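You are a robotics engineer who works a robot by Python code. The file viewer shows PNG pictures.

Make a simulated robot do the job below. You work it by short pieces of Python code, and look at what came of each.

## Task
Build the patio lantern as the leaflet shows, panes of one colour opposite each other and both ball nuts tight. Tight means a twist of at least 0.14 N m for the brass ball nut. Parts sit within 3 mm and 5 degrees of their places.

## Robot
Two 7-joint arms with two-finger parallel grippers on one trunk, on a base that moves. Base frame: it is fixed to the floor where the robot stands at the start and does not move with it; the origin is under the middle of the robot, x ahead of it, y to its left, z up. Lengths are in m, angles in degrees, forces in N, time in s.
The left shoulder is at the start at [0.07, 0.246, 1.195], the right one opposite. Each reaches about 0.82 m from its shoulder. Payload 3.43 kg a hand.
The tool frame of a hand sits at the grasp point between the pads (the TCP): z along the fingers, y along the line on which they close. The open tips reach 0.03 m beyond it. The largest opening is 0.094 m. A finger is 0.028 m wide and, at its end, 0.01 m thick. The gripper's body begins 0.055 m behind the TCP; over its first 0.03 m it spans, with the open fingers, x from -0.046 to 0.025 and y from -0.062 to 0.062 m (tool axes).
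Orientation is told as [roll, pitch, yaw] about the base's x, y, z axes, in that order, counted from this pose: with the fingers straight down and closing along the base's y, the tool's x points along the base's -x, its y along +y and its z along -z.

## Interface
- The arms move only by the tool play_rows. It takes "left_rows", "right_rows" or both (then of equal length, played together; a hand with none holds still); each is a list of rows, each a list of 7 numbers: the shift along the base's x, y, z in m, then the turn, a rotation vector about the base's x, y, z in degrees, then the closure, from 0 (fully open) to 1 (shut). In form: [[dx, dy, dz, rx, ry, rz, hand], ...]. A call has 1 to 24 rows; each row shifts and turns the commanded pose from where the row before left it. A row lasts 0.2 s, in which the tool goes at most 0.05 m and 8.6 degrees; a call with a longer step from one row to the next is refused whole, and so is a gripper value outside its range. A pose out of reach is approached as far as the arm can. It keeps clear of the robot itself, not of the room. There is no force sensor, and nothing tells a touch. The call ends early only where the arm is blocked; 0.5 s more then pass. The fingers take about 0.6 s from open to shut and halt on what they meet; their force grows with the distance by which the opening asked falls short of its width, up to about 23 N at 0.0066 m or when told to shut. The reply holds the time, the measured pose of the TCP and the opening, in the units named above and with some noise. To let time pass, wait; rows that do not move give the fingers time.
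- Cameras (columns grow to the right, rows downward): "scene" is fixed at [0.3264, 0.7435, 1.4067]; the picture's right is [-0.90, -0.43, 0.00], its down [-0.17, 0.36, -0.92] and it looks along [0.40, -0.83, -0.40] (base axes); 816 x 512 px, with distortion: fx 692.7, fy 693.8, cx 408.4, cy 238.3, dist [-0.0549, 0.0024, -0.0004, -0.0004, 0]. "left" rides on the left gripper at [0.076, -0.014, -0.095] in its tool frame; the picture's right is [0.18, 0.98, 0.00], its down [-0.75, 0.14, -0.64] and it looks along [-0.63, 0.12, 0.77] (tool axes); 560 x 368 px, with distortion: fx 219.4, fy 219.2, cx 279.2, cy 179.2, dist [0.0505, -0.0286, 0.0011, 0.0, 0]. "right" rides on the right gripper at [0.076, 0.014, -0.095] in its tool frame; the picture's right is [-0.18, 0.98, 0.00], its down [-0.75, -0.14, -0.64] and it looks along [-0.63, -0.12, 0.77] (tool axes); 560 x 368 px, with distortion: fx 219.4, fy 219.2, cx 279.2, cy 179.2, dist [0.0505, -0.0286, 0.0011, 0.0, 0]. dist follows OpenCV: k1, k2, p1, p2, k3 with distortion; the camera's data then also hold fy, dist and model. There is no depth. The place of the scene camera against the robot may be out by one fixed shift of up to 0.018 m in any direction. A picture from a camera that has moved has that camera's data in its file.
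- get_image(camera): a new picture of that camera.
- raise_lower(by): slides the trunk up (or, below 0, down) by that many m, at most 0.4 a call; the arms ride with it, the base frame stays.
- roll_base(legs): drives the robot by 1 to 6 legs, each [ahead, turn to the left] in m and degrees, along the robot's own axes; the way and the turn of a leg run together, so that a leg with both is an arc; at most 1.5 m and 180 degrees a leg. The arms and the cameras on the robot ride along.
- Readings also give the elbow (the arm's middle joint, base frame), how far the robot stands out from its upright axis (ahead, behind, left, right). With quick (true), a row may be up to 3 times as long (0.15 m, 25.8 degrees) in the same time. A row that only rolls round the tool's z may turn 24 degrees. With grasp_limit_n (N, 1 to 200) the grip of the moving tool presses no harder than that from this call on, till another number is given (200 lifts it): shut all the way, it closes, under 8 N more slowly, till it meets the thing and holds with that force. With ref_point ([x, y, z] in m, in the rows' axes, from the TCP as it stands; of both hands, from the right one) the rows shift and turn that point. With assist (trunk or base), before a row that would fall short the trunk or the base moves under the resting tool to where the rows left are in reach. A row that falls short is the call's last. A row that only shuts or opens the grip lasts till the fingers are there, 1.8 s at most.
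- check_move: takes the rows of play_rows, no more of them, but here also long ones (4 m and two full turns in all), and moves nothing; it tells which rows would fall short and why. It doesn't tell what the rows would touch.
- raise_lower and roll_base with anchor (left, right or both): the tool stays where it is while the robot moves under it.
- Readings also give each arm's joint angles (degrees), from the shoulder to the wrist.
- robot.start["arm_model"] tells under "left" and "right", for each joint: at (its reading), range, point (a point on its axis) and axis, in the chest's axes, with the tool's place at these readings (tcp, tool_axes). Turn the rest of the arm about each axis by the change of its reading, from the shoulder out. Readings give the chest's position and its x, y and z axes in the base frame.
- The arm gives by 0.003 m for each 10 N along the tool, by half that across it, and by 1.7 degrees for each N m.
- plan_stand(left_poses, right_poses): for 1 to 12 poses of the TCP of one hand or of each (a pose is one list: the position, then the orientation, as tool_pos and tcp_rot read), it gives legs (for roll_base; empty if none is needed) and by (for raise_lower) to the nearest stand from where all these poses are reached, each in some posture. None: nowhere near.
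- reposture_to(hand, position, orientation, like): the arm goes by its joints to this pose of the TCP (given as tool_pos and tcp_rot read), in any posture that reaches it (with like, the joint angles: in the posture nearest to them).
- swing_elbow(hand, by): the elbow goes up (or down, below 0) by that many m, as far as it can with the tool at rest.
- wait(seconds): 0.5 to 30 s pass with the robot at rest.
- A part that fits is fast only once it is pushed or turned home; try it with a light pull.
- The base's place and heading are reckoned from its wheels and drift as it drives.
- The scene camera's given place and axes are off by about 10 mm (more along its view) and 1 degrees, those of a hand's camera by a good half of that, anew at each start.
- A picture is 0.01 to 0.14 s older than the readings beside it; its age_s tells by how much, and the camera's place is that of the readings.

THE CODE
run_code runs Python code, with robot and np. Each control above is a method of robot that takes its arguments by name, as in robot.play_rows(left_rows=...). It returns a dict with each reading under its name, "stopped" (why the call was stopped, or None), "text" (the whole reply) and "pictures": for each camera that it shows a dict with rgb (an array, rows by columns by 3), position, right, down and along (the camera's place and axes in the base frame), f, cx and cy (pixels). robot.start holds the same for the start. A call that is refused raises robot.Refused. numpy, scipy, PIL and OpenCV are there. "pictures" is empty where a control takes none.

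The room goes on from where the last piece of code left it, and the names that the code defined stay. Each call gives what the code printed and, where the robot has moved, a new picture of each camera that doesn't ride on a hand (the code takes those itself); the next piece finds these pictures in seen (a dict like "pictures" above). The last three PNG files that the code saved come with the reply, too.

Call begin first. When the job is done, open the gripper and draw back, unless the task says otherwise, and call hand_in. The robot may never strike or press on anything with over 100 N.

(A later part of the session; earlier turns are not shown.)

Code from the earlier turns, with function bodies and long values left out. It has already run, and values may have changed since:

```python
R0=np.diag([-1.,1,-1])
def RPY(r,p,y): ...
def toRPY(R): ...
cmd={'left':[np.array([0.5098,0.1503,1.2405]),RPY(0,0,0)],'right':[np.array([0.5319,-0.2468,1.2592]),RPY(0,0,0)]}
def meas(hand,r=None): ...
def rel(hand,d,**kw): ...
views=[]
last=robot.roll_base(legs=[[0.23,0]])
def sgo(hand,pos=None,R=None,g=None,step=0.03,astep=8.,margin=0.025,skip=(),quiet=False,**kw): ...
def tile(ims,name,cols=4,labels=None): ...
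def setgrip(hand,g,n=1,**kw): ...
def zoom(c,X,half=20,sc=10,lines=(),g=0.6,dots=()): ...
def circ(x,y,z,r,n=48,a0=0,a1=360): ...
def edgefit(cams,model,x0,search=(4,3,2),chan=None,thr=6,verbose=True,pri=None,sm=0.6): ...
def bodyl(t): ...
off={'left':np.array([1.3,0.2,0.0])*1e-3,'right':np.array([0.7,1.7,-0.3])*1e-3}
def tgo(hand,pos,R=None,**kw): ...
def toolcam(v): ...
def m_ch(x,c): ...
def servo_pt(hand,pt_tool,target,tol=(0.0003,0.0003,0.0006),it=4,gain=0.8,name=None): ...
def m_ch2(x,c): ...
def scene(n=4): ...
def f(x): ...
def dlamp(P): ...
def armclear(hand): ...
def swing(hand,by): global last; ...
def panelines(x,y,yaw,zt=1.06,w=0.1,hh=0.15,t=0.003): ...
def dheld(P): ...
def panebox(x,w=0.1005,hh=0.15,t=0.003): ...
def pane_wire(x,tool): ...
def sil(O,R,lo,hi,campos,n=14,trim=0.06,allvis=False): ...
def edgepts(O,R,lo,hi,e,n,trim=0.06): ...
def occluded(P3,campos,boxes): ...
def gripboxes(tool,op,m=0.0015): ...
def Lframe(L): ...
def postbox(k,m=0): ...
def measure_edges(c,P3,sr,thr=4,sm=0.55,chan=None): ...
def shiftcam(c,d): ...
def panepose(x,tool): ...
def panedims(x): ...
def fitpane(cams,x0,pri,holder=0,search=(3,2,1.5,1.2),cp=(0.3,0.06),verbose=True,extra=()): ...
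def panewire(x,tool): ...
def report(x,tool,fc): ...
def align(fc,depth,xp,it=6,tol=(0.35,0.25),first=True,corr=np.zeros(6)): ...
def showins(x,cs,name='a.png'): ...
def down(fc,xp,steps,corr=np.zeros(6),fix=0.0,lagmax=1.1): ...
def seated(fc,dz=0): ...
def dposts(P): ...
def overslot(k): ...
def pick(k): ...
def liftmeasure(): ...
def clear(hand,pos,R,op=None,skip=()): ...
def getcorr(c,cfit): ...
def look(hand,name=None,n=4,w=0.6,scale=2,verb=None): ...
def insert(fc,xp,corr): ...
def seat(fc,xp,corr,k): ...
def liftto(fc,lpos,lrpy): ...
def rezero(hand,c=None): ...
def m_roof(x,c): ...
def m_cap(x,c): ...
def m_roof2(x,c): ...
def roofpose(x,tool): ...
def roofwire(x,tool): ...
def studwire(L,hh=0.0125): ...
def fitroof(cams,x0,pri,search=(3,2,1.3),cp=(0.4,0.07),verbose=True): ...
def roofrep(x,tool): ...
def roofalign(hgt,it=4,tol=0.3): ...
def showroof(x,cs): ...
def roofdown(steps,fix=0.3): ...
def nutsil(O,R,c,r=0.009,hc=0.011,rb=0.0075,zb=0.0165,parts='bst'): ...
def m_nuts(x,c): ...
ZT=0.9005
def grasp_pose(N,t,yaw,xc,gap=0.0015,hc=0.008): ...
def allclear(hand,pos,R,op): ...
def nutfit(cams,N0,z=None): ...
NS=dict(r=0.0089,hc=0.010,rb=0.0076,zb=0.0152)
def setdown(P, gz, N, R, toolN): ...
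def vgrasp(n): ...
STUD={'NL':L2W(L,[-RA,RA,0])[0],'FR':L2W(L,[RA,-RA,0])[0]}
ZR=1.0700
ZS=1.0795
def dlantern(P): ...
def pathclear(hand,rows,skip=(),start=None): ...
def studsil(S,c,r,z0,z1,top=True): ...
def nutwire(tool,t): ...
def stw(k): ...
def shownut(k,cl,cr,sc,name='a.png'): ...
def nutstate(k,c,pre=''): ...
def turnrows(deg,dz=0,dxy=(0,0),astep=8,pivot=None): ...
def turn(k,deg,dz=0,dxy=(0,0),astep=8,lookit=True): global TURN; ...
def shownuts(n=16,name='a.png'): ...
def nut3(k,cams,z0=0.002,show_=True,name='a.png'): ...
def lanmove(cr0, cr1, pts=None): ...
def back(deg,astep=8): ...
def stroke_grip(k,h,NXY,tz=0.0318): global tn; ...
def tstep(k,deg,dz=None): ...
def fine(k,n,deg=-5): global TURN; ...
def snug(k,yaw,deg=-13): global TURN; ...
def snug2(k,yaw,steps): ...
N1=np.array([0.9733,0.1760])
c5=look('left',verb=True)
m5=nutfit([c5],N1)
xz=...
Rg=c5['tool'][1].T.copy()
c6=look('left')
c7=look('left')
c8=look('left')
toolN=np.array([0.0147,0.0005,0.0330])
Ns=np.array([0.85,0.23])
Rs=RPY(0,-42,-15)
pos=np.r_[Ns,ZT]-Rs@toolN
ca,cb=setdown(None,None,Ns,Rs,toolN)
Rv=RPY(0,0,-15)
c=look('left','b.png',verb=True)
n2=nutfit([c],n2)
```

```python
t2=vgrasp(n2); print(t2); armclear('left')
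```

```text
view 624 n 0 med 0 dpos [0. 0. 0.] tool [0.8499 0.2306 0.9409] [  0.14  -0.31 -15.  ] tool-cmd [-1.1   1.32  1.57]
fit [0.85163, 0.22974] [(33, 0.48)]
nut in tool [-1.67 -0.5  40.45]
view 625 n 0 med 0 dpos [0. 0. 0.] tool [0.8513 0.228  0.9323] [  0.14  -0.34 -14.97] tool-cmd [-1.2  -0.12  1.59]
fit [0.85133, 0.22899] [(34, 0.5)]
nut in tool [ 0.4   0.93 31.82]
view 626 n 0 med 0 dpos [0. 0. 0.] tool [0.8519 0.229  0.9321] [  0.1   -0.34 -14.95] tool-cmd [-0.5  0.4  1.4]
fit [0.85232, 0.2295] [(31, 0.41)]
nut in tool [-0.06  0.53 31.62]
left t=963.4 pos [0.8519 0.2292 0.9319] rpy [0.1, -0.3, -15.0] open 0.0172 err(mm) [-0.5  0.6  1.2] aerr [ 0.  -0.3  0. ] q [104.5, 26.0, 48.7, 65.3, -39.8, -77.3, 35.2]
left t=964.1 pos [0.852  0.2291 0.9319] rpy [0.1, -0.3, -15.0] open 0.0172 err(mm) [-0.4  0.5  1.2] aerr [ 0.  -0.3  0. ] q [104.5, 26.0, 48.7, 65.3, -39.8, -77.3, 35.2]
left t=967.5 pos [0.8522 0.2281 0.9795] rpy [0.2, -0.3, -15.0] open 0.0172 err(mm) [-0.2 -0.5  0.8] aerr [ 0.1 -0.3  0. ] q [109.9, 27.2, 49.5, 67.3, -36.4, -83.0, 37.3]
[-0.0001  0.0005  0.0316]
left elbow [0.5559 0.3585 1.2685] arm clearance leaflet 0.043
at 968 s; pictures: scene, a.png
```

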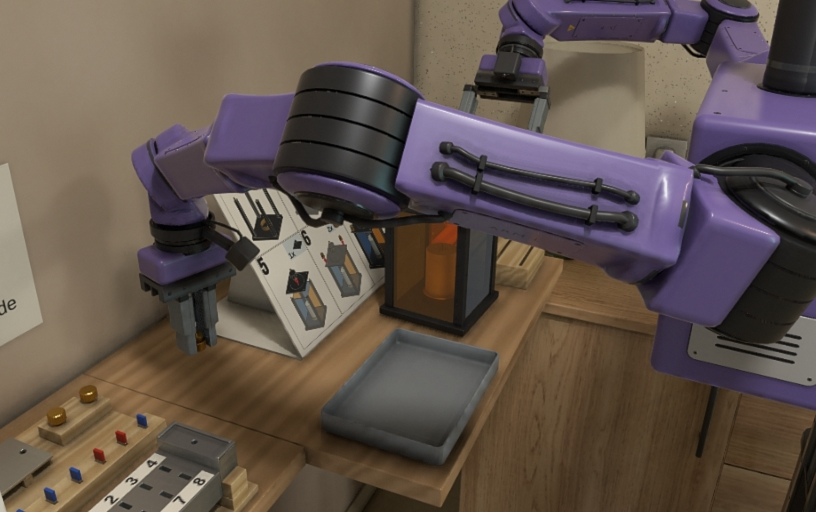

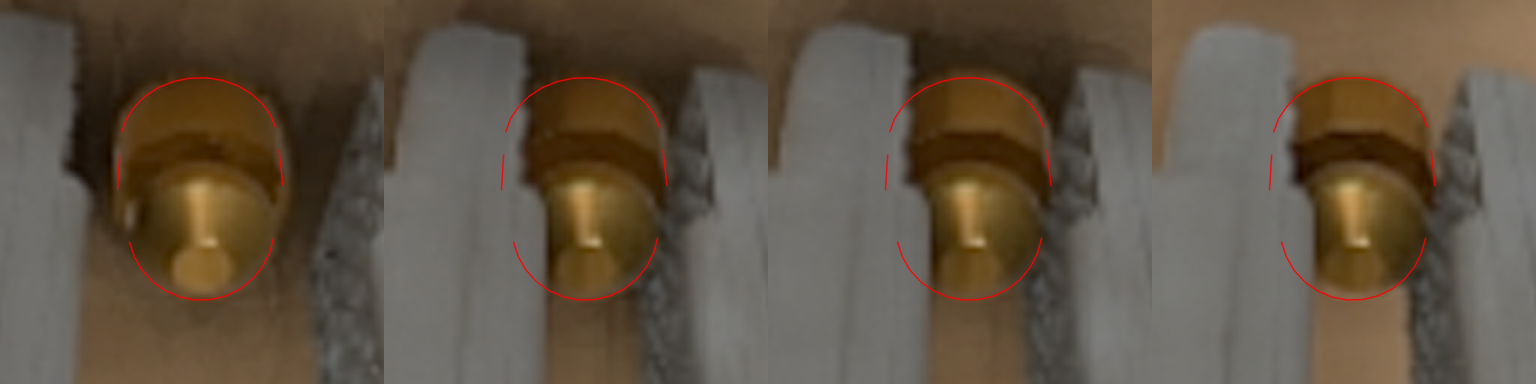

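```python
tgt=np.array([0.715,-0.295,1.155])
print(allclear('right',tgt,cmd['right'][1],0.094)); armclear('right')
sgo('right',[0.655,-0.23,1.17],margin=0.015,step=0.015); armclear('right')
sgo('right',[0.69,-0.265,1.17],margin=0.015,step=0.015); armclear('right')
```

```text
{}
right elbow [ 0.3726 -0.515   1.2787] arm clearance lamp 0.048
right t=969.4 pos [ 0.6552 -0.2306  1.1707] rpy [0.3, -41.9, 91.7] open 0.0939 err(mm) [ 0.2 -0.6  0.7] aerr [-0.1  0.2 -0.1] q [150.8, 73.2, 42.1, 113.0, -9.9, -87.3, -36.6]
right elbow [ 0.367  -0.5178  1.2743] arm clearance lamp 0.034
right t=970.7 pos [ 0.6893 -0.2662  1.1705] rpy [0.5, -41.8, 91.6] open 0.0939 err(mm) [-0.7 -1.2  0.5] aerr [-0.2  0.4 -0.1] q [147.0, 69.4, 41.9, 102.5, -5.3, -92.0, -42.5]
right elbow [ 0.382  -0.5106  1.2844] arm clearance lamp 0.022
at 971 s; pictures: scene
```

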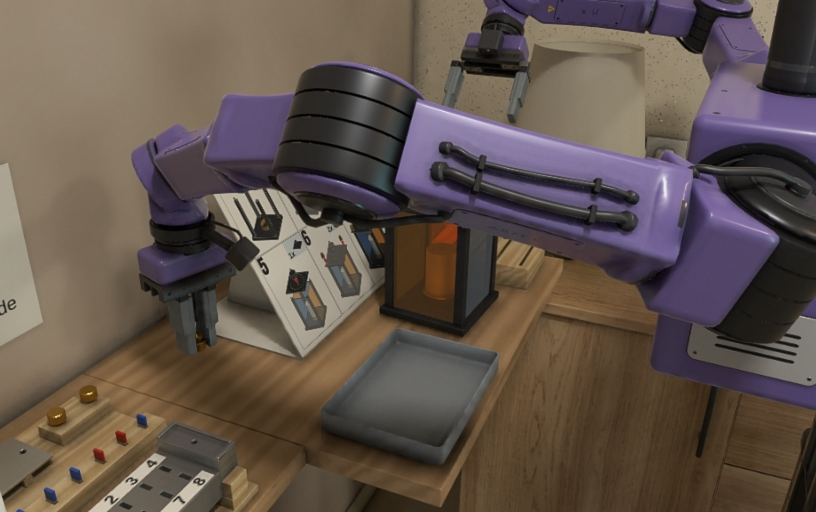

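```python
sgo('right',[0.64,-0.262,1.175],RPY(0,-42,70),margin=0.015,step=0.015,astep=5); armclear('right')
sgo('right',[0.612,-0.262,1.155],RPY(0,-42,50),margin=0.015,step=0.015,astep=5); armclear('right')
cr=look('right','b.png',verb=True)
tile([zoom(cr,STUD['FR'],(25,25),10,stw('FR'))],'a.png',1)
```

```text
right t=972.1 pos [ 0.6402 -0.2632  1.1752] rpy [0.0, -42.0, 69.7] open 0.0939 err(mm) [ 0.2 -1.2  0.2] aerr [-0.  -0.  -0.3] q [158.6, 91.3, 44.3, 123.5, -28.6, -88.7, -8.0]
right elbow [ 0.3219 -0.5366  1.1983] arm clearance lamp 0.03
right t=973.5 pos [ 0.6114 -0.2615  1.156 ] rpy [0.0, -42.1, 49.7] open 0.0939 err(mm) [-0.6  0.5  1. ] aerr [ 0.1 -0.1 -0.3] q [148.5, 105.1, 57.2, 139.3, -47.2, -88.2, 17.3]
right elbow [ 0.2846 -0.5326  1.1453] arm clearance lamp 0.066
view 630 n 84 med 0.12 dpos [ 0.06  0.21 -0.56] tool [ 0.6122 -0.2618  1.1553] [  0.12 -42.16  49.86] tool-cmd [0.15 0.21 0.25]
at 974 s; pictures: scene, b.png, a.png
```

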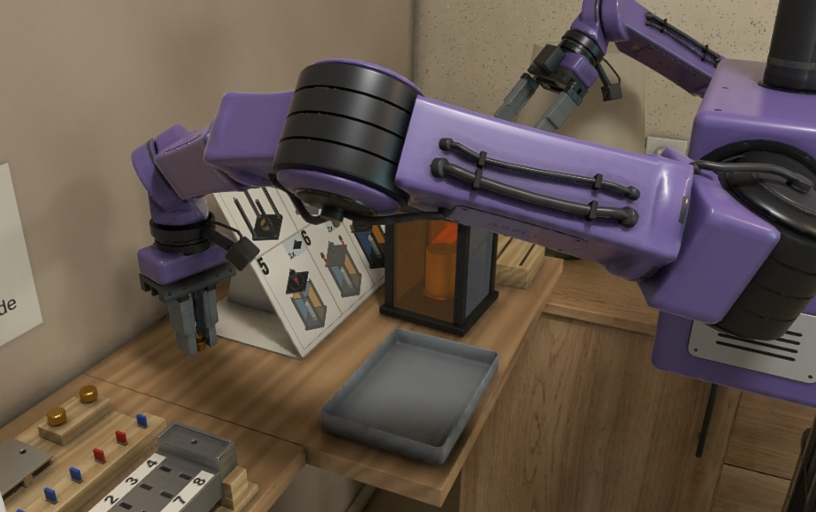

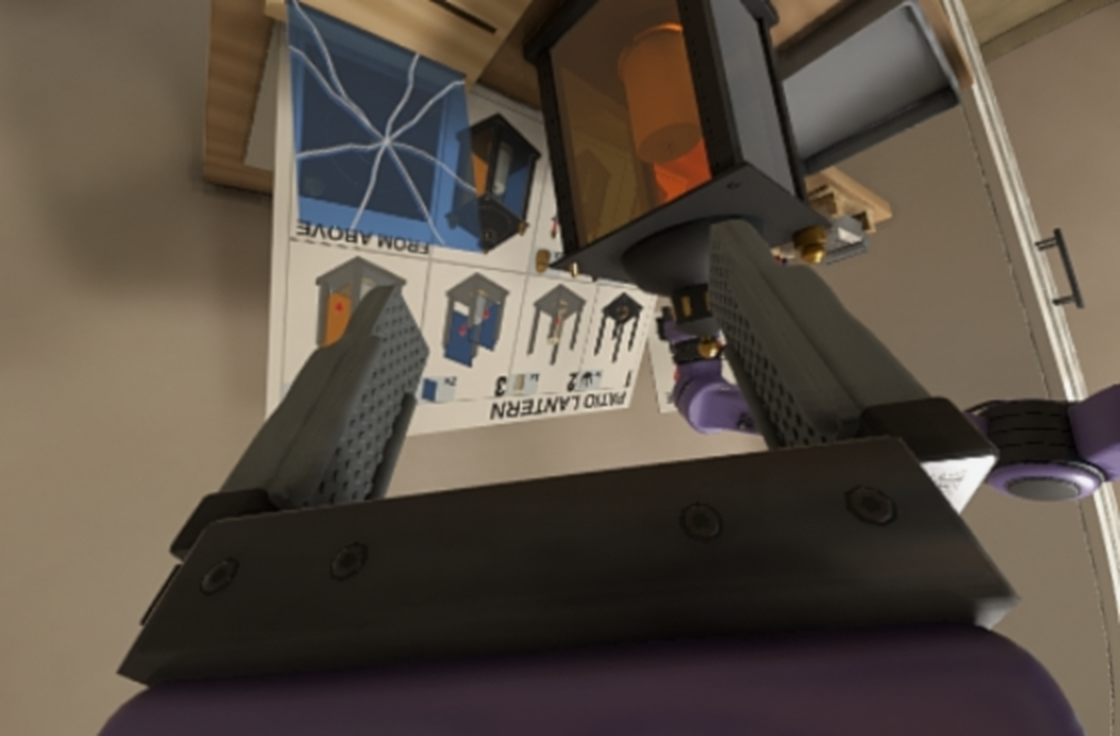

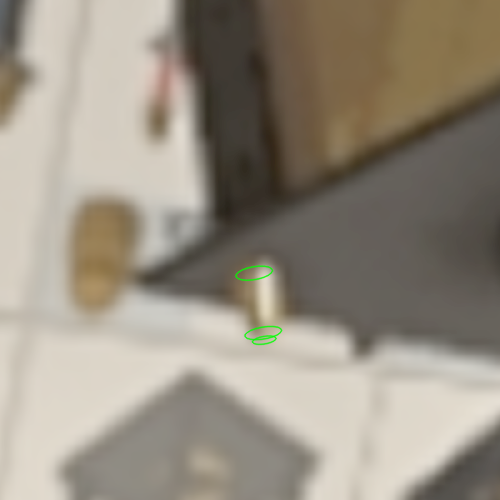

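```python
tn=np.array([-0.0002,0.0005,0.0317])
sgo('left',[0.80,0.24,1.06],margin=0.02); 
sgo('left',[0.72,0.20,1.21],RPY(0,0,0),margin=0.02); armclear('left')
sgo('left',[0.715,0.0,1.215],margin=0.02); armclear('left')
sgo('left',[0.7228,-0.132,1.215],margin=0.02); armclear('left')
for yaw in range(90,-271,-30):
    print(yaw,allclear('left',np.r_[STUD['FR'][:2],ZR+0.032],RPY(0,0,yaw),0.027),clear('left',np.r_[STUD['FR'][:2],ZR+0.032],RPY(0,0,yaw),0.027,('lantern',)))
c=look('left','b.png',verb=True)
```

```text
left t=975.5 pos [0.7992 0.2405 1.062 ] rpy [0.1, -0.3, -15.0] open 0.0172 err(mm) [-0.8  0.5  2. ] aerr [ 0.  -0.3  0. ] q [125.2, 36.2, 47.8, 84.1, -33.1, -89.9, 45.1]
left t=977.3 pos [0.7204 0.1989 1.211 ] rpy [0.4, 0.0, 0.0] open 0.0172 err(mm) [ 0.4 -1.1  1. ] aerr [0.4 0.  0. ] q [148.9, 34.3, 45.7, 93.4, -12.3, -105.1, 71.8]
left elbow [0.4453 0.3918 1.4002] arm clearance cab 0.198
left t=979.3 pos [ 0.7151 -0.0021  1.2153] rpy [0.3, -0.2, 0.0] open 0.0172 err(mm) [ 0.1 -2.1  0.3] aerr [ 0.3 -0.2  0. ] q [141.9, 5.3, 55.2, 76.3, -2.1, -101.9, 82.7]
left elbow [0.4903 0.2488 1.4138] arm clearance lantern 0.209
left t=981.4 pos [ 0.7225 -0.1319  1.2172] rpy [0.3, -0.3, 0.0] open 0.0172 err(mm) [-0.3  0.1  2.2] aerr [ 0.3 -0.3  0. ] q [124.8, -18.4, 72.0, 40.1, -5.6, -121.5, 98.0]
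left elbow [0.5207 0.1291 1.3399] arm clearance lantern 0.177
90 {'lantern': 2.0, 'panes': 34.8} (0.0348, 'panes')
60 {'lantern': 2.0, 'panes': 27.4} (0.0274, 'panes')
30 {'lantern': 2.0, 'panes': 31.5} (0.0315, 'panes')
0 {'lantern': 2.0, 'panes': 27.8} (0.0278, 'panes')
-30 {'lantern': 2.0, 'panes': 31.1} (0.0311, 'panes')
-60 {'lantern': 2.0, 'panes': 40.2} (0.0402, 'panes')
-90 {'lantern': 2.0, 'panes': 34.8} (0.0348, 'panes')
-120 {'lantern': 2.0, 'panes': 27.4} (0.0274, 'panes')
-150 {'lantern': 2.0, 'panes': 31.5} (0.0315, 'panes')
-180 {'lantern': 2.0, 'panes': 27.8} (0.0278, 'panes')
-210 {'lantern': 2.0, 'panes': 31.1} (0.0311, 'panes')
-240 {'lantern': 2.0, 'panes': 40.2} (0.0402, 'panes')
-270 {'lantern': 2.0, 'panes': 34.8} (0.0348, 'panes')
view 631 n 107 med 0.08 dpos [ 0.26  0.06 -0.17] tool [ 0.7229 -0.1315  1.2161] [ 0.34 -0.16  0.  ] tool-cmd [0.08 0.46 1.05]
at 982 s; pictures: scene, b.png
```

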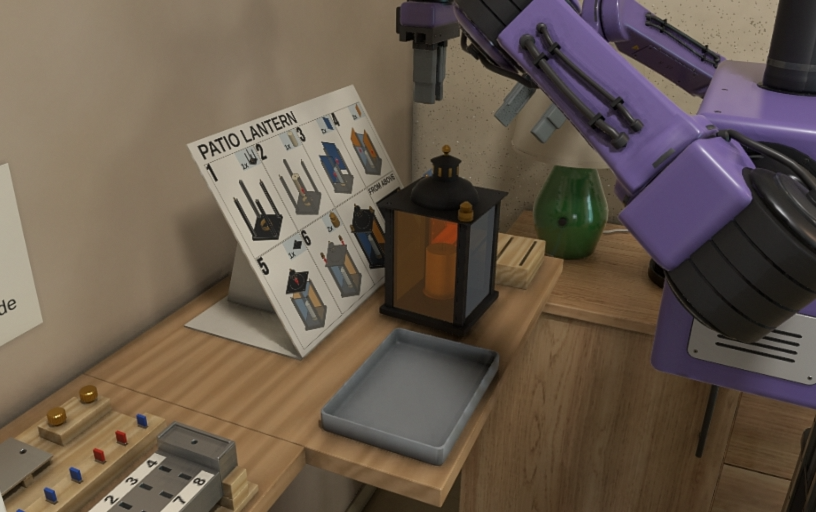

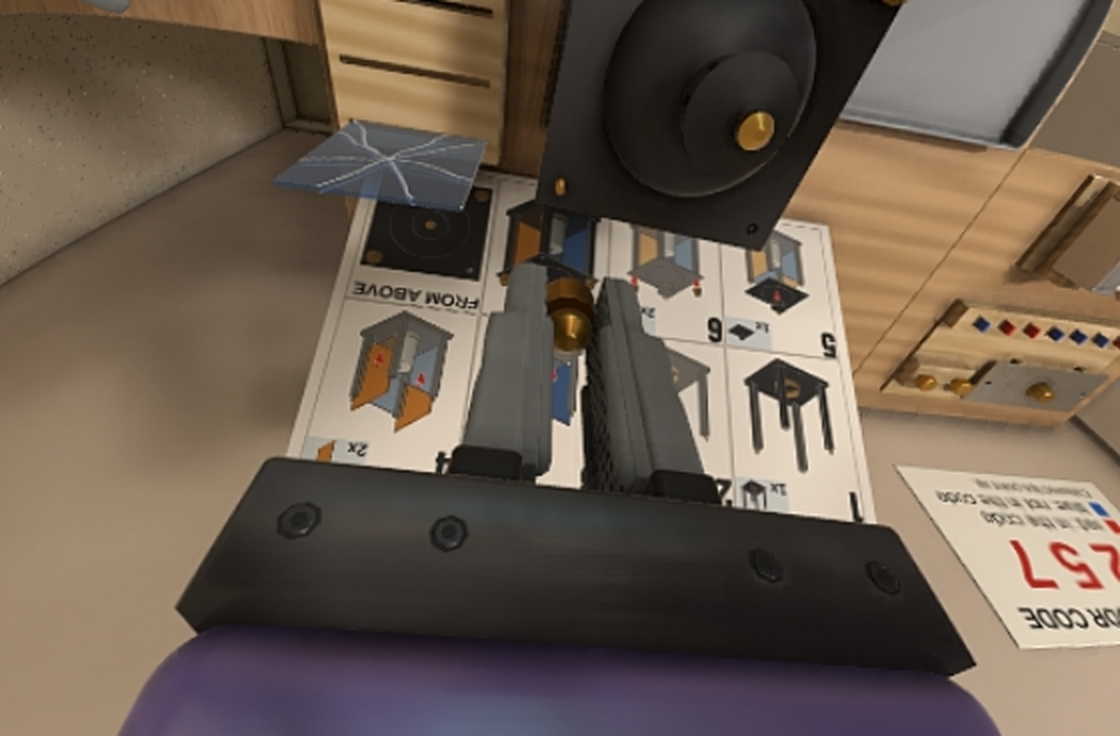

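```python
off['left']=c['tool'][0]-cmd['left'][0]
tgo('left',[0.7228,-0.132,1.14],margin=0.012,step=0.02); armclear('left')
c1=look('left',verb=True)
tgo('left',[0.7228,-0.132,1.135],RPY(0,0,50),margin=0.008,step=0.02); armclear('left')
c2=look('left',verb=True); cr=look('right',n=8)
print(robot.check_move(left_rows=[[0,0,-0.033,0,0,0,1]]+[[0,0,0,0,0,-15,1]]*20)['text'])
tile([zoom(j,STUD['FR']*[1,1,0]+[0,0,ZR+0.008],(16,16),12,stw('FR')+nutwire(c2['tool'],tn)*(j is cr)) for j in (c,c1,c2,cr)]+[zoom(j,STUD['FR']*[1,1,0]+[0,0,ZR+0.008],(16,16),12,[]) for j in (c,c1,c2,cr)],'a.png',4)
```

```text
left t=983.5 pos [ 0.7217 -0.1331  1.1415] rpy [0.3, -0.3, 0.0] open 0.0172 err(mm) [-1.  -0.6  2.6] aerr [ 0.3 -0.3  0. ] q [120.7, -14.2, 69.0, 53.4, -16.1, -106.1, 94.6]
left elbow [0.5378 0.1489 1.326 ] arm clearance lantern 0.121
view 632 n 58 med 0.05 dpos [ 0.14  0.43 -0.67] tool [ 0.7221 -0.1321  1.14  ] [ 0.33 -0.18  0.  ] tool-cmd [-0.57  0.33  1.09]
left t=986.0 pos [ 0.7226 -0.1322  1.136 ] rpy [0.1, 0.1, 49.9] open 0.0172 err(mm) [-0.1  0.3  2.1] aerr [-0.   0.1 -0.1] q [127.1, -17.3, 57.2, 53.8, -4.7, -99.2, 136.6]
left elbow [0.5221 0.1366 1.3453] arm clearance lantern 0.122
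view 633 n 72 med 0.09 dpos [ 0.14  0.2  -0.73] tool [ 0.7232 -0.1319  1.1352] [ 0.13  0.08 49.97] tool-cmd [0.43 0.57 1.23]
every row is in reach
at 987 s; pictures: scene, a.png
```

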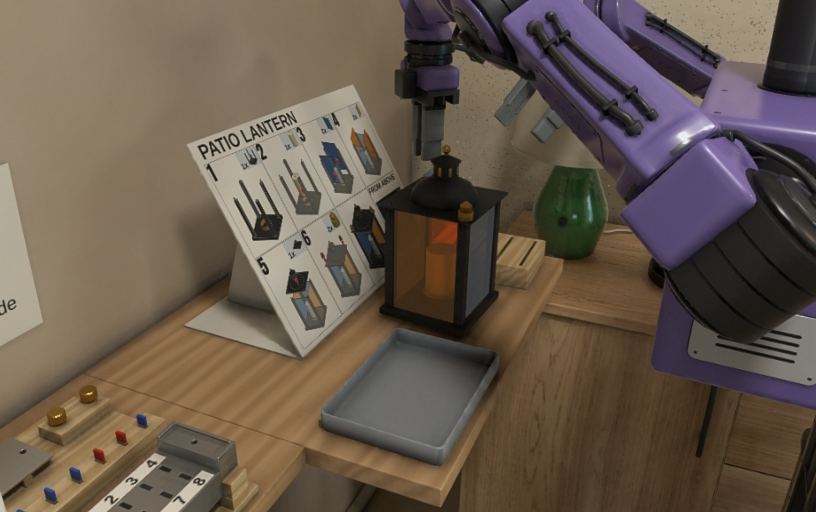

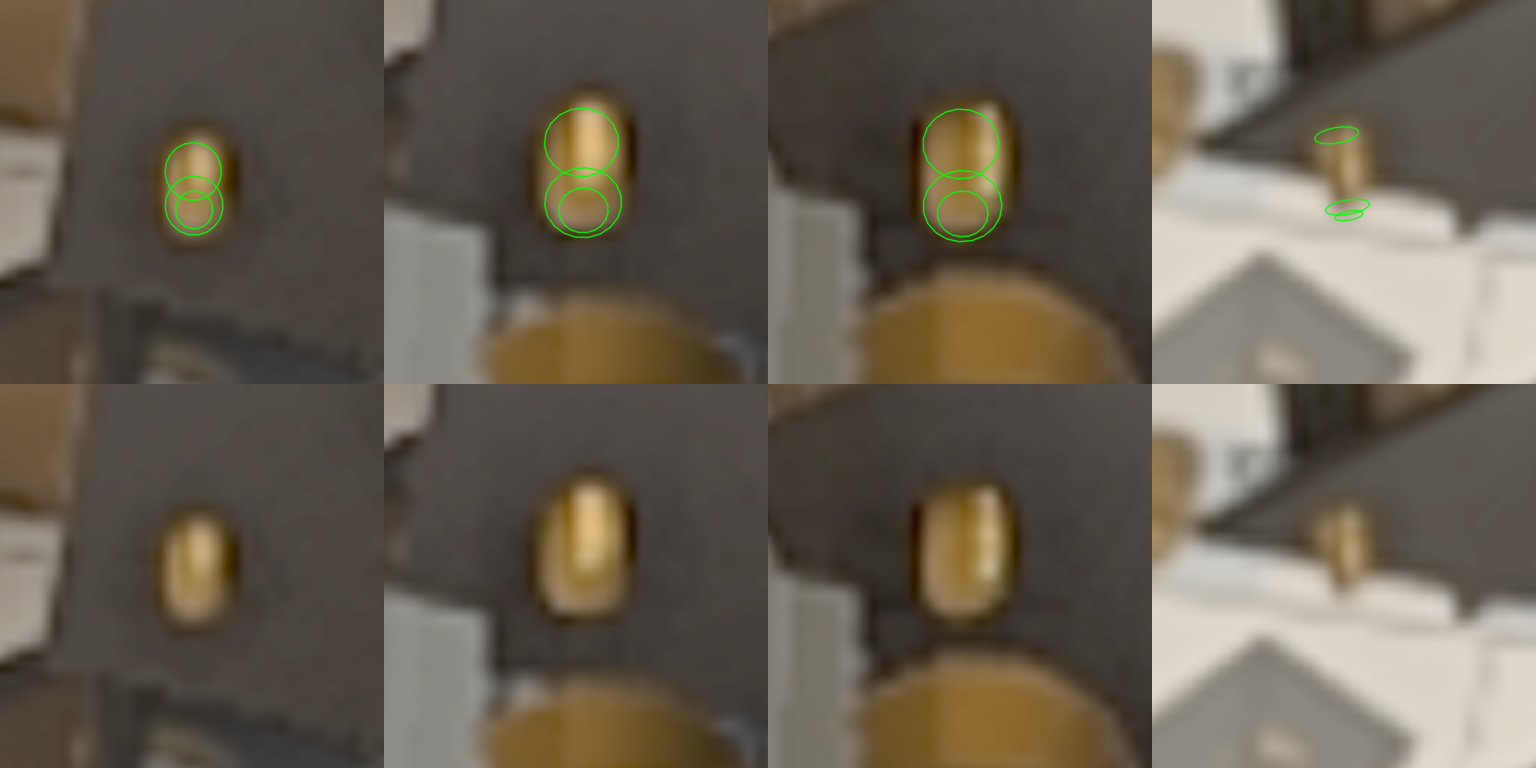

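```python
FXY=np.array([0.7227,-0.1319])
off['left']=c2['tool'][0]-cmd['left'][0]
tgo('left',np.r_[FXY,ZS+0.002]-cmd['left'][1]@tn,margin=0.003,step=0.008,quiet=True)
c=servo_pt('left',tn,np.r_[FXY,ZS+0.0015],tol=(0.0003,0.0003,0.0006),it=5)
cr=look('right',n=8); sc=scene(); nutstate('FR',c); shownut('FR',c,cr,sc); armclear('left')
```

```text
e [ 0.61  0.28 -0.7 ]
   e [-0.17 -0.33 -0.07]
   e [-0.07 -0.27 -0.03]
 n=57 yaw 49.96 nut-stud [-0.03  0.37] above roof 11.03 lag [0.08 0.86 1.31] drot [ 0.02  0.11 -0.04] open 0.0172
left elbow [0.5262 0.1374 1.3389] arm clearance lantern 0.104
at 992 s; pictures: scene, a.png
```

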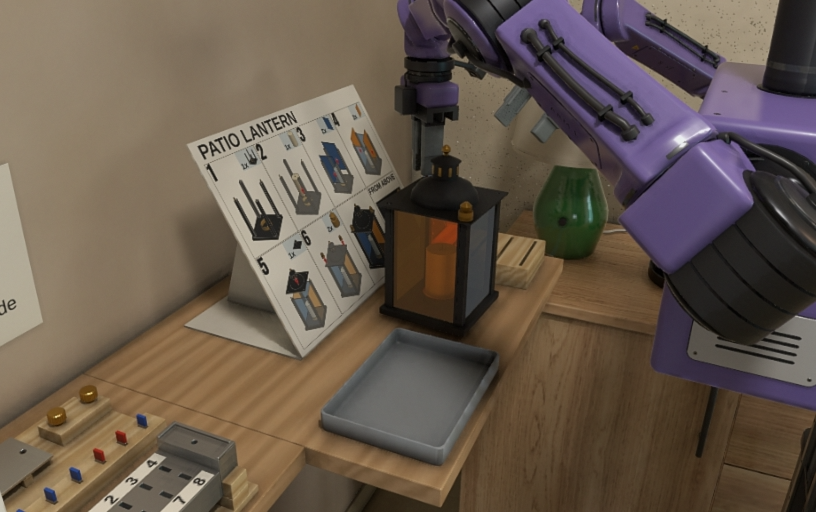

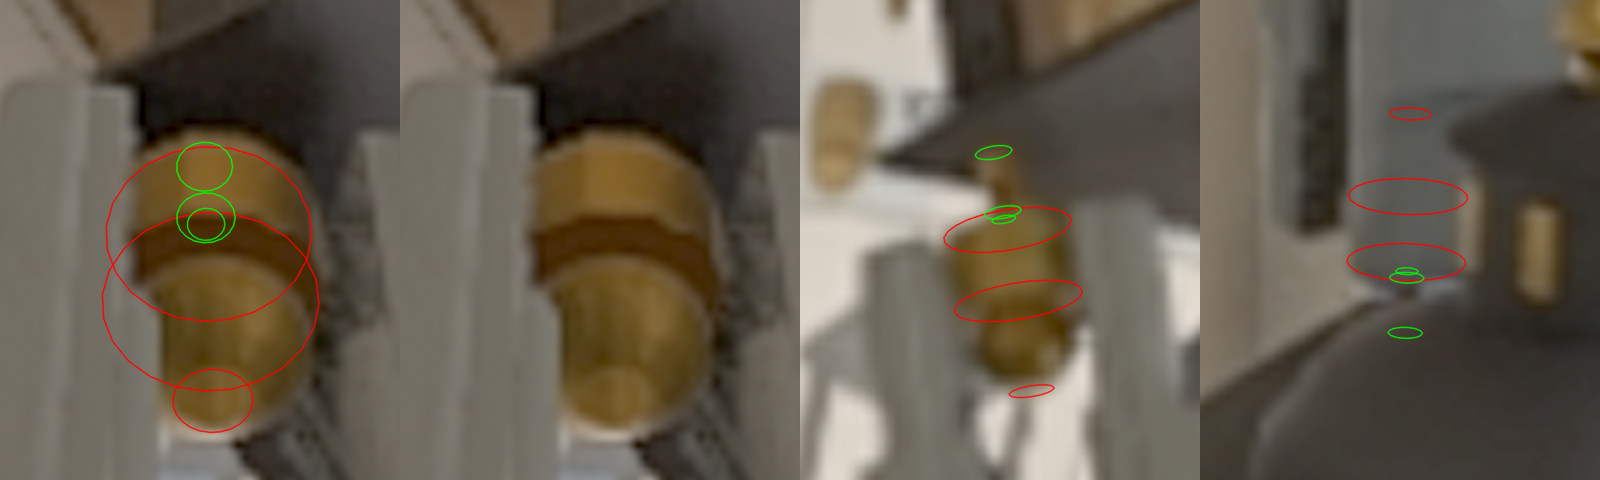

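```python
x=nut3('FR',[c,cr],z0=0.0105)
print('nut in tool',c['tool'][1].T@(x-c['tool'][0]))
def studsil(x,c):
    O=np.array(x); cl=c['position']-O; a=np.degrees(np.arctan2(cl[1],cl[0])); out=[(O+circ(0,0,0,0.0027,8,a-70,a+70),0),(O+circ(0,0,0.0092,0.0024,8,a+110,a+250),0)]
    for s_ in [1,-1]:
        t=np.radians(a+s_*88); out.append((O+np.stack([np.full(5,0.0027*np.cos(t)),np.full(5,0.0027*np.sin(t)),np.linspace(0.001,0.008,5)],1),0))
    return out
for z in (ZR,ZR-0.0009):
    print(edgefit([c1,c2],lambda x,c:studsil([x[0],x[1],z],c),FXY,search=(2.5,1.5,1.2),thr=2,chan=[0.5,0.5,-1.0]))
print(edgefit([c1,c2],studsil,np.r_[FXY,ZR],search=(2.5,1.5,1.2),thr=2,chan=[0.5,0.5,-1.0]))
```

```text
fit [0.72316, -0.13104, 1.07976] [(33, 0.27), (26, 0.32)]
nut [0.36 0.96 9.76]
nut in tool [-0.0009  0.0006  0.033 ]
fit [0.72269, -0.13167] [(17, 0.58), (19, 0.17)]
[ 0.7227 -0.1317]
fit [0.72227, -0.13244] [(18, 0.2), (21, 0.22)]
[ 0.7223 -0.1324]
fit [0.72252, -0.13193, 1.07073] [(18, 0.46), (19, 0.13)]
[ 0.7225 -0.1319  1.0707]
at 992 s; pictures: a.png
```

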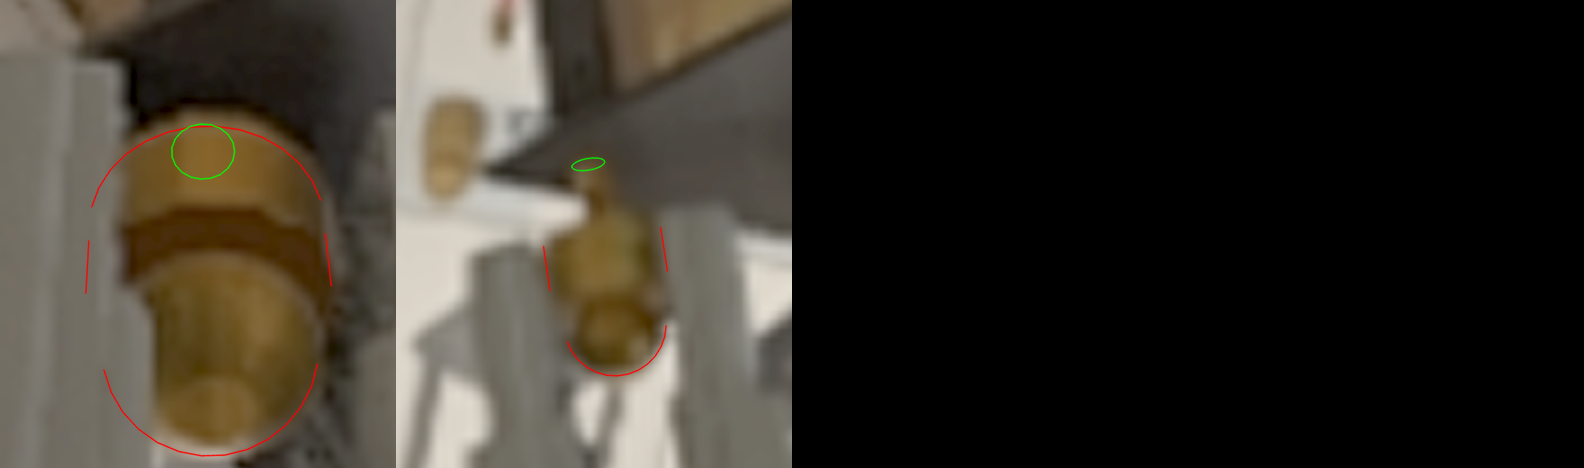

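```python
c=rezero('left'); tn=np.array([-0.0002,0.0005,0.0320]); z0=meas('left')[0][2]-cmd['left'][0][2]
LP=[STUD['NL']*[1,1,0]+[0,0,ZR+0.012],np.array([0.6689,-0.0746,1.142]),np.array([0.6110,-0.1290,ZR])]
cr0=look('right',n=4)
for i in range(11):
    rel('left',[0,0,-0.001],quiet=True,n=1)
    c=look('left',w=0.5,n=2); p,lag,dr=nutstate('FR',c,f'{i}')
    if lag[2]>1.2: break
cr=look('right',n=8); sc=scene(); shownut('FR',c,cr,sc); print(lanmove(cr0,cr,LP))
```

```text
0 n=57 yaw 49.97 nut-stud [0.15 0.04] above roof 9.35 lag [ 0.17 -0.37 -0.41] drot [ 0.04  0.11 -0.03] open 0.0172
1 n=56 yaw 49.97 nut-stud [ 0.33 -0.22] above roof 9.09 lag [ 0.35 -0.62  0.32] drot [ 0.04  0.12 -0.03] open 0.0172
2 n=56 yaw 49.95 nut-stud [ 0.39 -0.33] above roof 7.88 lag [ 0.42 -0.72  0.11] drot [ 0.02  0.12 -0.05] open 0.0172
3 n=56 yaw 49.94 nut-stud [ 0.32 -0.15] above roof 6.44 lag [ 0.34 -0.53 -0.33] drot [ 0.01  0.12 -0.06] open 0.0172
4 n=56 yaw 49.97 nut-stud [ 0.32 -0.32] above roof 5.27 lag [ 0.36 -0.73 -0.5 ] drot [ 0.04  0.14 -0.03] open 0.0172
5 n=56 yaw 49.96 nut-stud [ 0.31 -0.33] above roof 5.26 lag [ 0.35 -0.73  0.49] drot [ 0.05  0.14 -0.04] open 0.0172
6 n=52 yaw 49.92 nut-stud [-0.02  0.26] above roof 3.38 lag [ 0.01 -0.17 -0.39] drot [ 0.09  0.13 -0.08] open 0.0172
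7 n=52 yaw 49.93 nut-stud [-0.02  0.26] above roof 3.39 lag [ 0.   -0.16  0.62] drot [ 0.06  0.11 -0.07] open 0.0172
8 n=54 yaw 49.97 nut-stud [-0.01  0.24] above roof 3.38 lag [ 0.02 -0.15  1.61] drot [ 0.02  0.11 -0.03] open 0.0172
[(np.float64(-0.38), np.float64(-0.12), 0.99), (np.float64(-0.12), np.float64(0.0), 0.99), (np.float64(-0.62), np.float64(0.0), 1.0)]
at 1003 s; pictures: scene, a.png
```

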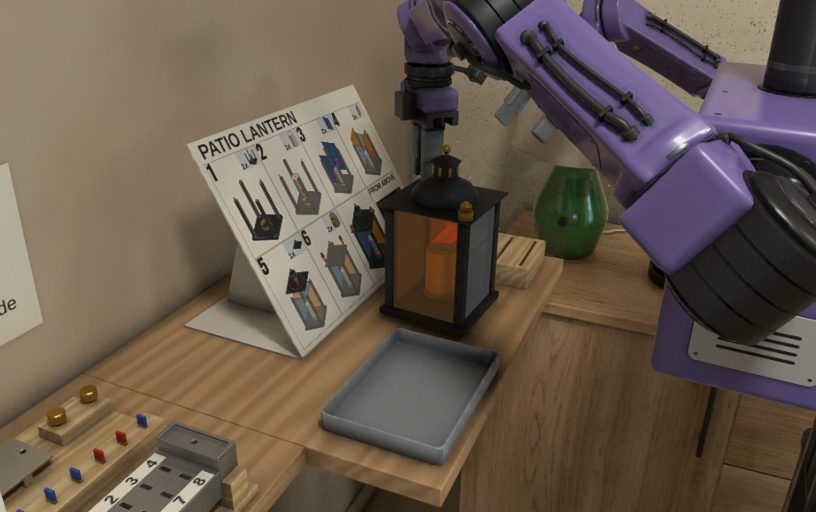

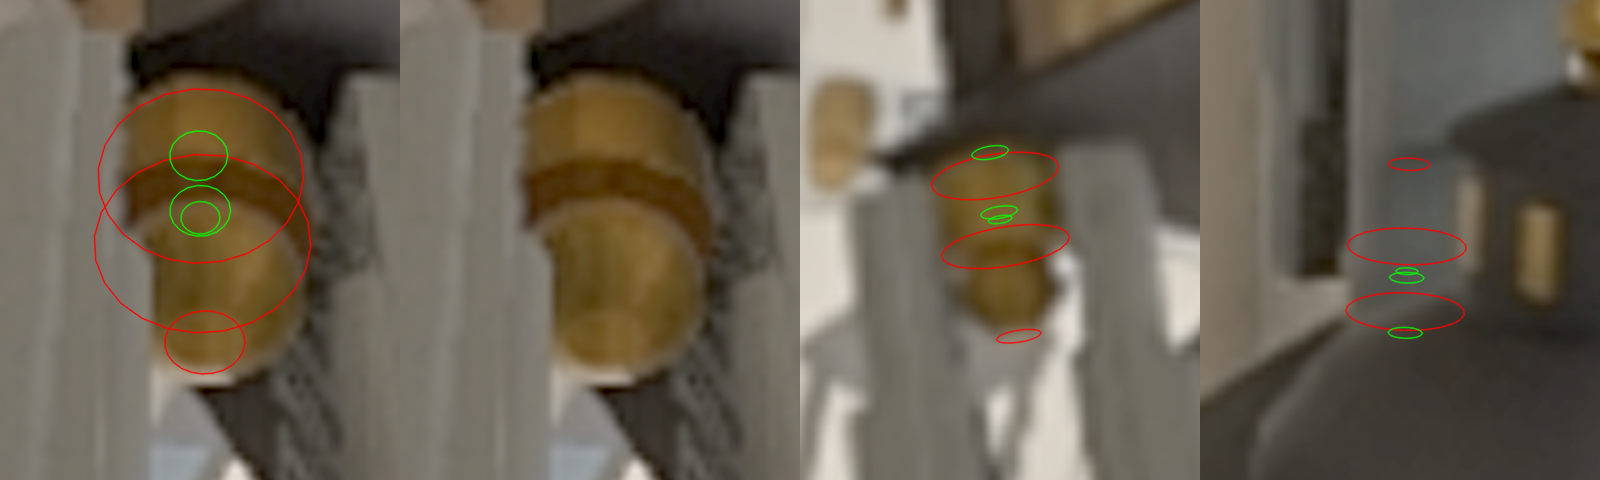

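```python
TURN=0; nutims=[]; LP=LP[:2]; tn=np.array([0.0,0.0005,0.0320])
cr0=look('right',w=0,n=2); op0=last['left_opening']
for i in range(7):
    c,r,m=tstep('FR',-30,dz=0); a=armclear('left')
    if m>2.5 or a<0.03: break
shownuts()
```

```text
turned 30 q7 109.5 n=40 yaw 19.93 nut-stud [0.02 0.14] above roof 3.11 lag [ 0.15 -0.14  1.34] drot [ 0.1   0.07 -0.07] open 0.0172
      read lag [-1.  -1.1  1.5] [ 0.06  0.13 -0.  ] lantern px [(0.0, 0.0), (0.0, 0.0)]
left elbow [0.5368 0.1449 1.3248] arm clearance lantern 0.094
turned 60 q7 84.4 n=59 yaw -9.97 nut-stud [0.48 0.02] above roof 2.72 lag [ 0.5  -0.34  0.95] drot [ 0.25 -0.13  0.03] open 0.0172
      read lag [-0.8 -1.3  1.4] [ 0.28 -0.15  0.  ] lantern px [(0.12, 0.0), (0.12, 0.0)]
left elbow [0.5478 0.1515 1.313 ] arm clearance lantern 0.093
turned 90 q7 58.0 n=54 yaw -40.04 nut-stud [ 0.46 -0.34] above roof 2.48 lag [ 0.23 -0.59  0.7 ] drot [ 0.06 -0.56 -0.04] open 0.0172
      read lag [-0.9 -1.4  1.4] [ 0.05 -0.56  0.  ] lantern px [(0.5, 0.0), (0.25, 0.0)]
left elbow [0.5561 0.1593 1.2988] arm clearance lantern 0.089
turned 120 q7 31.5 n=52 yaw -69.90 nut-stud [ 0.18 -0.47] above roof 2.56 lag [ 0.01 -0.51  0.79] drot [-0.33 -0.46  0.1 ] open 0.0172
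      read lag [-0.8 -1.6  1.3] [-0.37 -0.45  0.1 ] lantern px [(0.12, 0.12), (0.12, 0.0)]
left elbow [0.5615 0.1648 1.2827] arm clearance lantern 0.085
turned 150 q7 4.7 n=69 yaw -100.04 nut-stud [-0.04 -0.54] above roof 2.28 lag [-0.12 -0.54  0.51] drot [-0.41 -0.3  -0.04] open 0.0171
      read lag [-0.8 -1.7  1.2] [-0.48 -0.42 -0.1 ] lantern px [(0.12, 0.0), (0.12, 0.0)]
left elbow [0.5672 0.1657 1.2691] arm clearance lantern 0.083
turned 180 q7 -21.4 n=42 yaw -129.98 nut-stud [-0.35 -0.36] above roof 2.28 lag [-0.3  -0.32  0.5 ] drot [-0.47 -0.07  0.02] open 0.0171
      read lag [-1.  -1.8  1.2] [-0.42 -0.04  0.  ] lantern px [(0.12, 0.12), (0.12, 0.0)]
left elbow [0.571  0.165  1.2488] arm clearance lantern 0.075
turned 210 q7 -48.3 n=18 yaw -159.85 nut-stud [-0.45 -0.19] above roof 2.19 lag [-0.25 -0.15  0.41] drot [-0.48  0.2   0.16] open 0.0171
      read lag [-1.1 -1.9  1.1] [-0.44  0.05  0.1 ] lantern px [(0.12, 0.0), (0.12, 0.0)]
left elbow [0.5749 0.165  1.2362] arm clearance lantern 0.073
at 1016 s; pictures: scene, a.png
```

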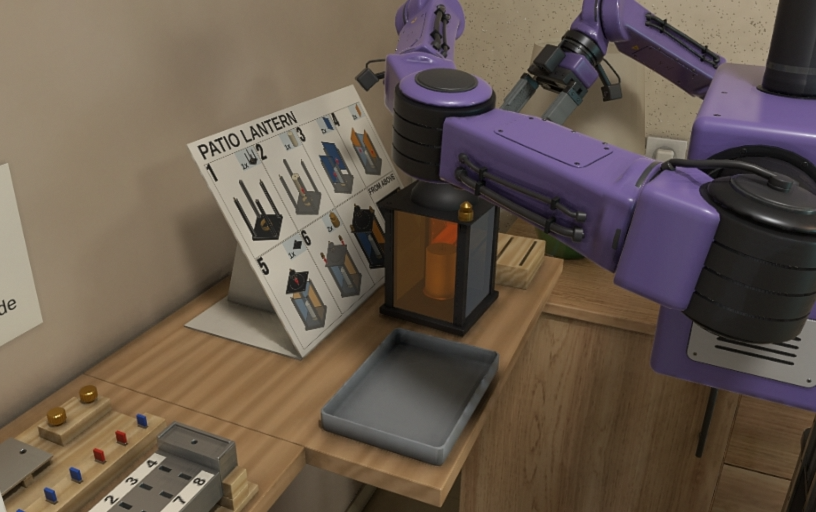

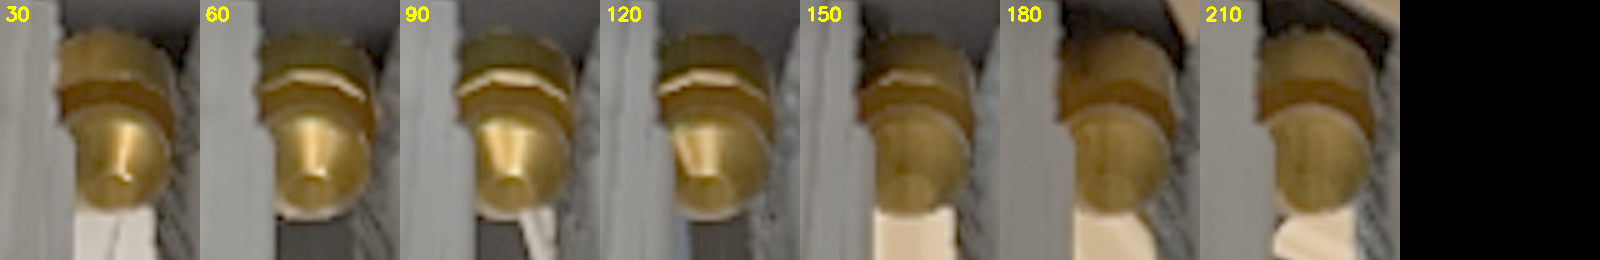

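```python
for i in range(2):
    c,r,m=tstep('FR',-30,dz=0); a=armclear('left')
    if m>2.5 or a<0.03: break
def release_back(k,yaw_to=50):
    setgrip('left',0.71,2,quiet=True)
    rel('left',[0,0,0.0025],quiet=True,n=2)
    y=toRPY(cmd['left'][1])[2]; d=(yaw_to-y)%360
    back(d); armclear('left')
    c=look('left',verb=True); cr=look('right',n=8)
    return c,cr
c,cr=release_back('FR'); x=nut3('FR',[c,cr],z0=0.002); FREF=[(c,cr)]
```

```text
turned 240 q7 -75.5 n=12 yaw 170.02 nut-stud [-0.36  0.13] above roof 2.82 lag [-0.03  0.09  1.05] drot [-0.33  0.43  0.02] open 0.0171
      read lag [-0.7 -1.6  0.7] [-0.44  0.38  0.  ] lantern px [(-0.25, 0.0), (0.12, 0.0)]
left elbow [0.5752 0.1616 1.2226] arm clearance lantern 0.068
turned 270 q7 -101.6 n=53 yaw 140.07 nut-stud [-0.27 -0.08] above roof 2.99 lag [ 0.12 -0.26  1.21] drot [-0.09  0.53  0.07] open 0.0171
      read lag [-0.8 -1.4  0.7] [-0.19  0.55  0.  ] lantern px [(-0.25, 0.0), (0.12, 0.0)]
left elbow [0.5734 0.1543 1.205 ] arm clearance lantern 0.061
left t=1029.1 pos [ 0.7226 -0.1332  1.1072] rpy [0.2, -0.1, 50.1] open 0.0268 err(mm) [-0.5 -1.1  0.9] aerr [0.2 0.1 0.1] q [126.3, -18.1, 54.2, 56.2, -5.8, -93.9, 134.4]
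left elbow [0.5228 0.1326 1.3396] arm clearance lantern 0.097
view 670 n 54 med 0.09 dpos [ 0.6   0.78 -0.22] tool [ 0.7233 -0.1325  1.1059] [ 0.2  -0.27 49.96] tool-cmd [ 0.19 -0.42 -0.33]
fit [0.72323, -0.13117, 1.07133] [(36, 0.58), (26, 0.17)]
nut [0.43 0.83 1.33]
at 1030 s; pictures: scene, a.png
```

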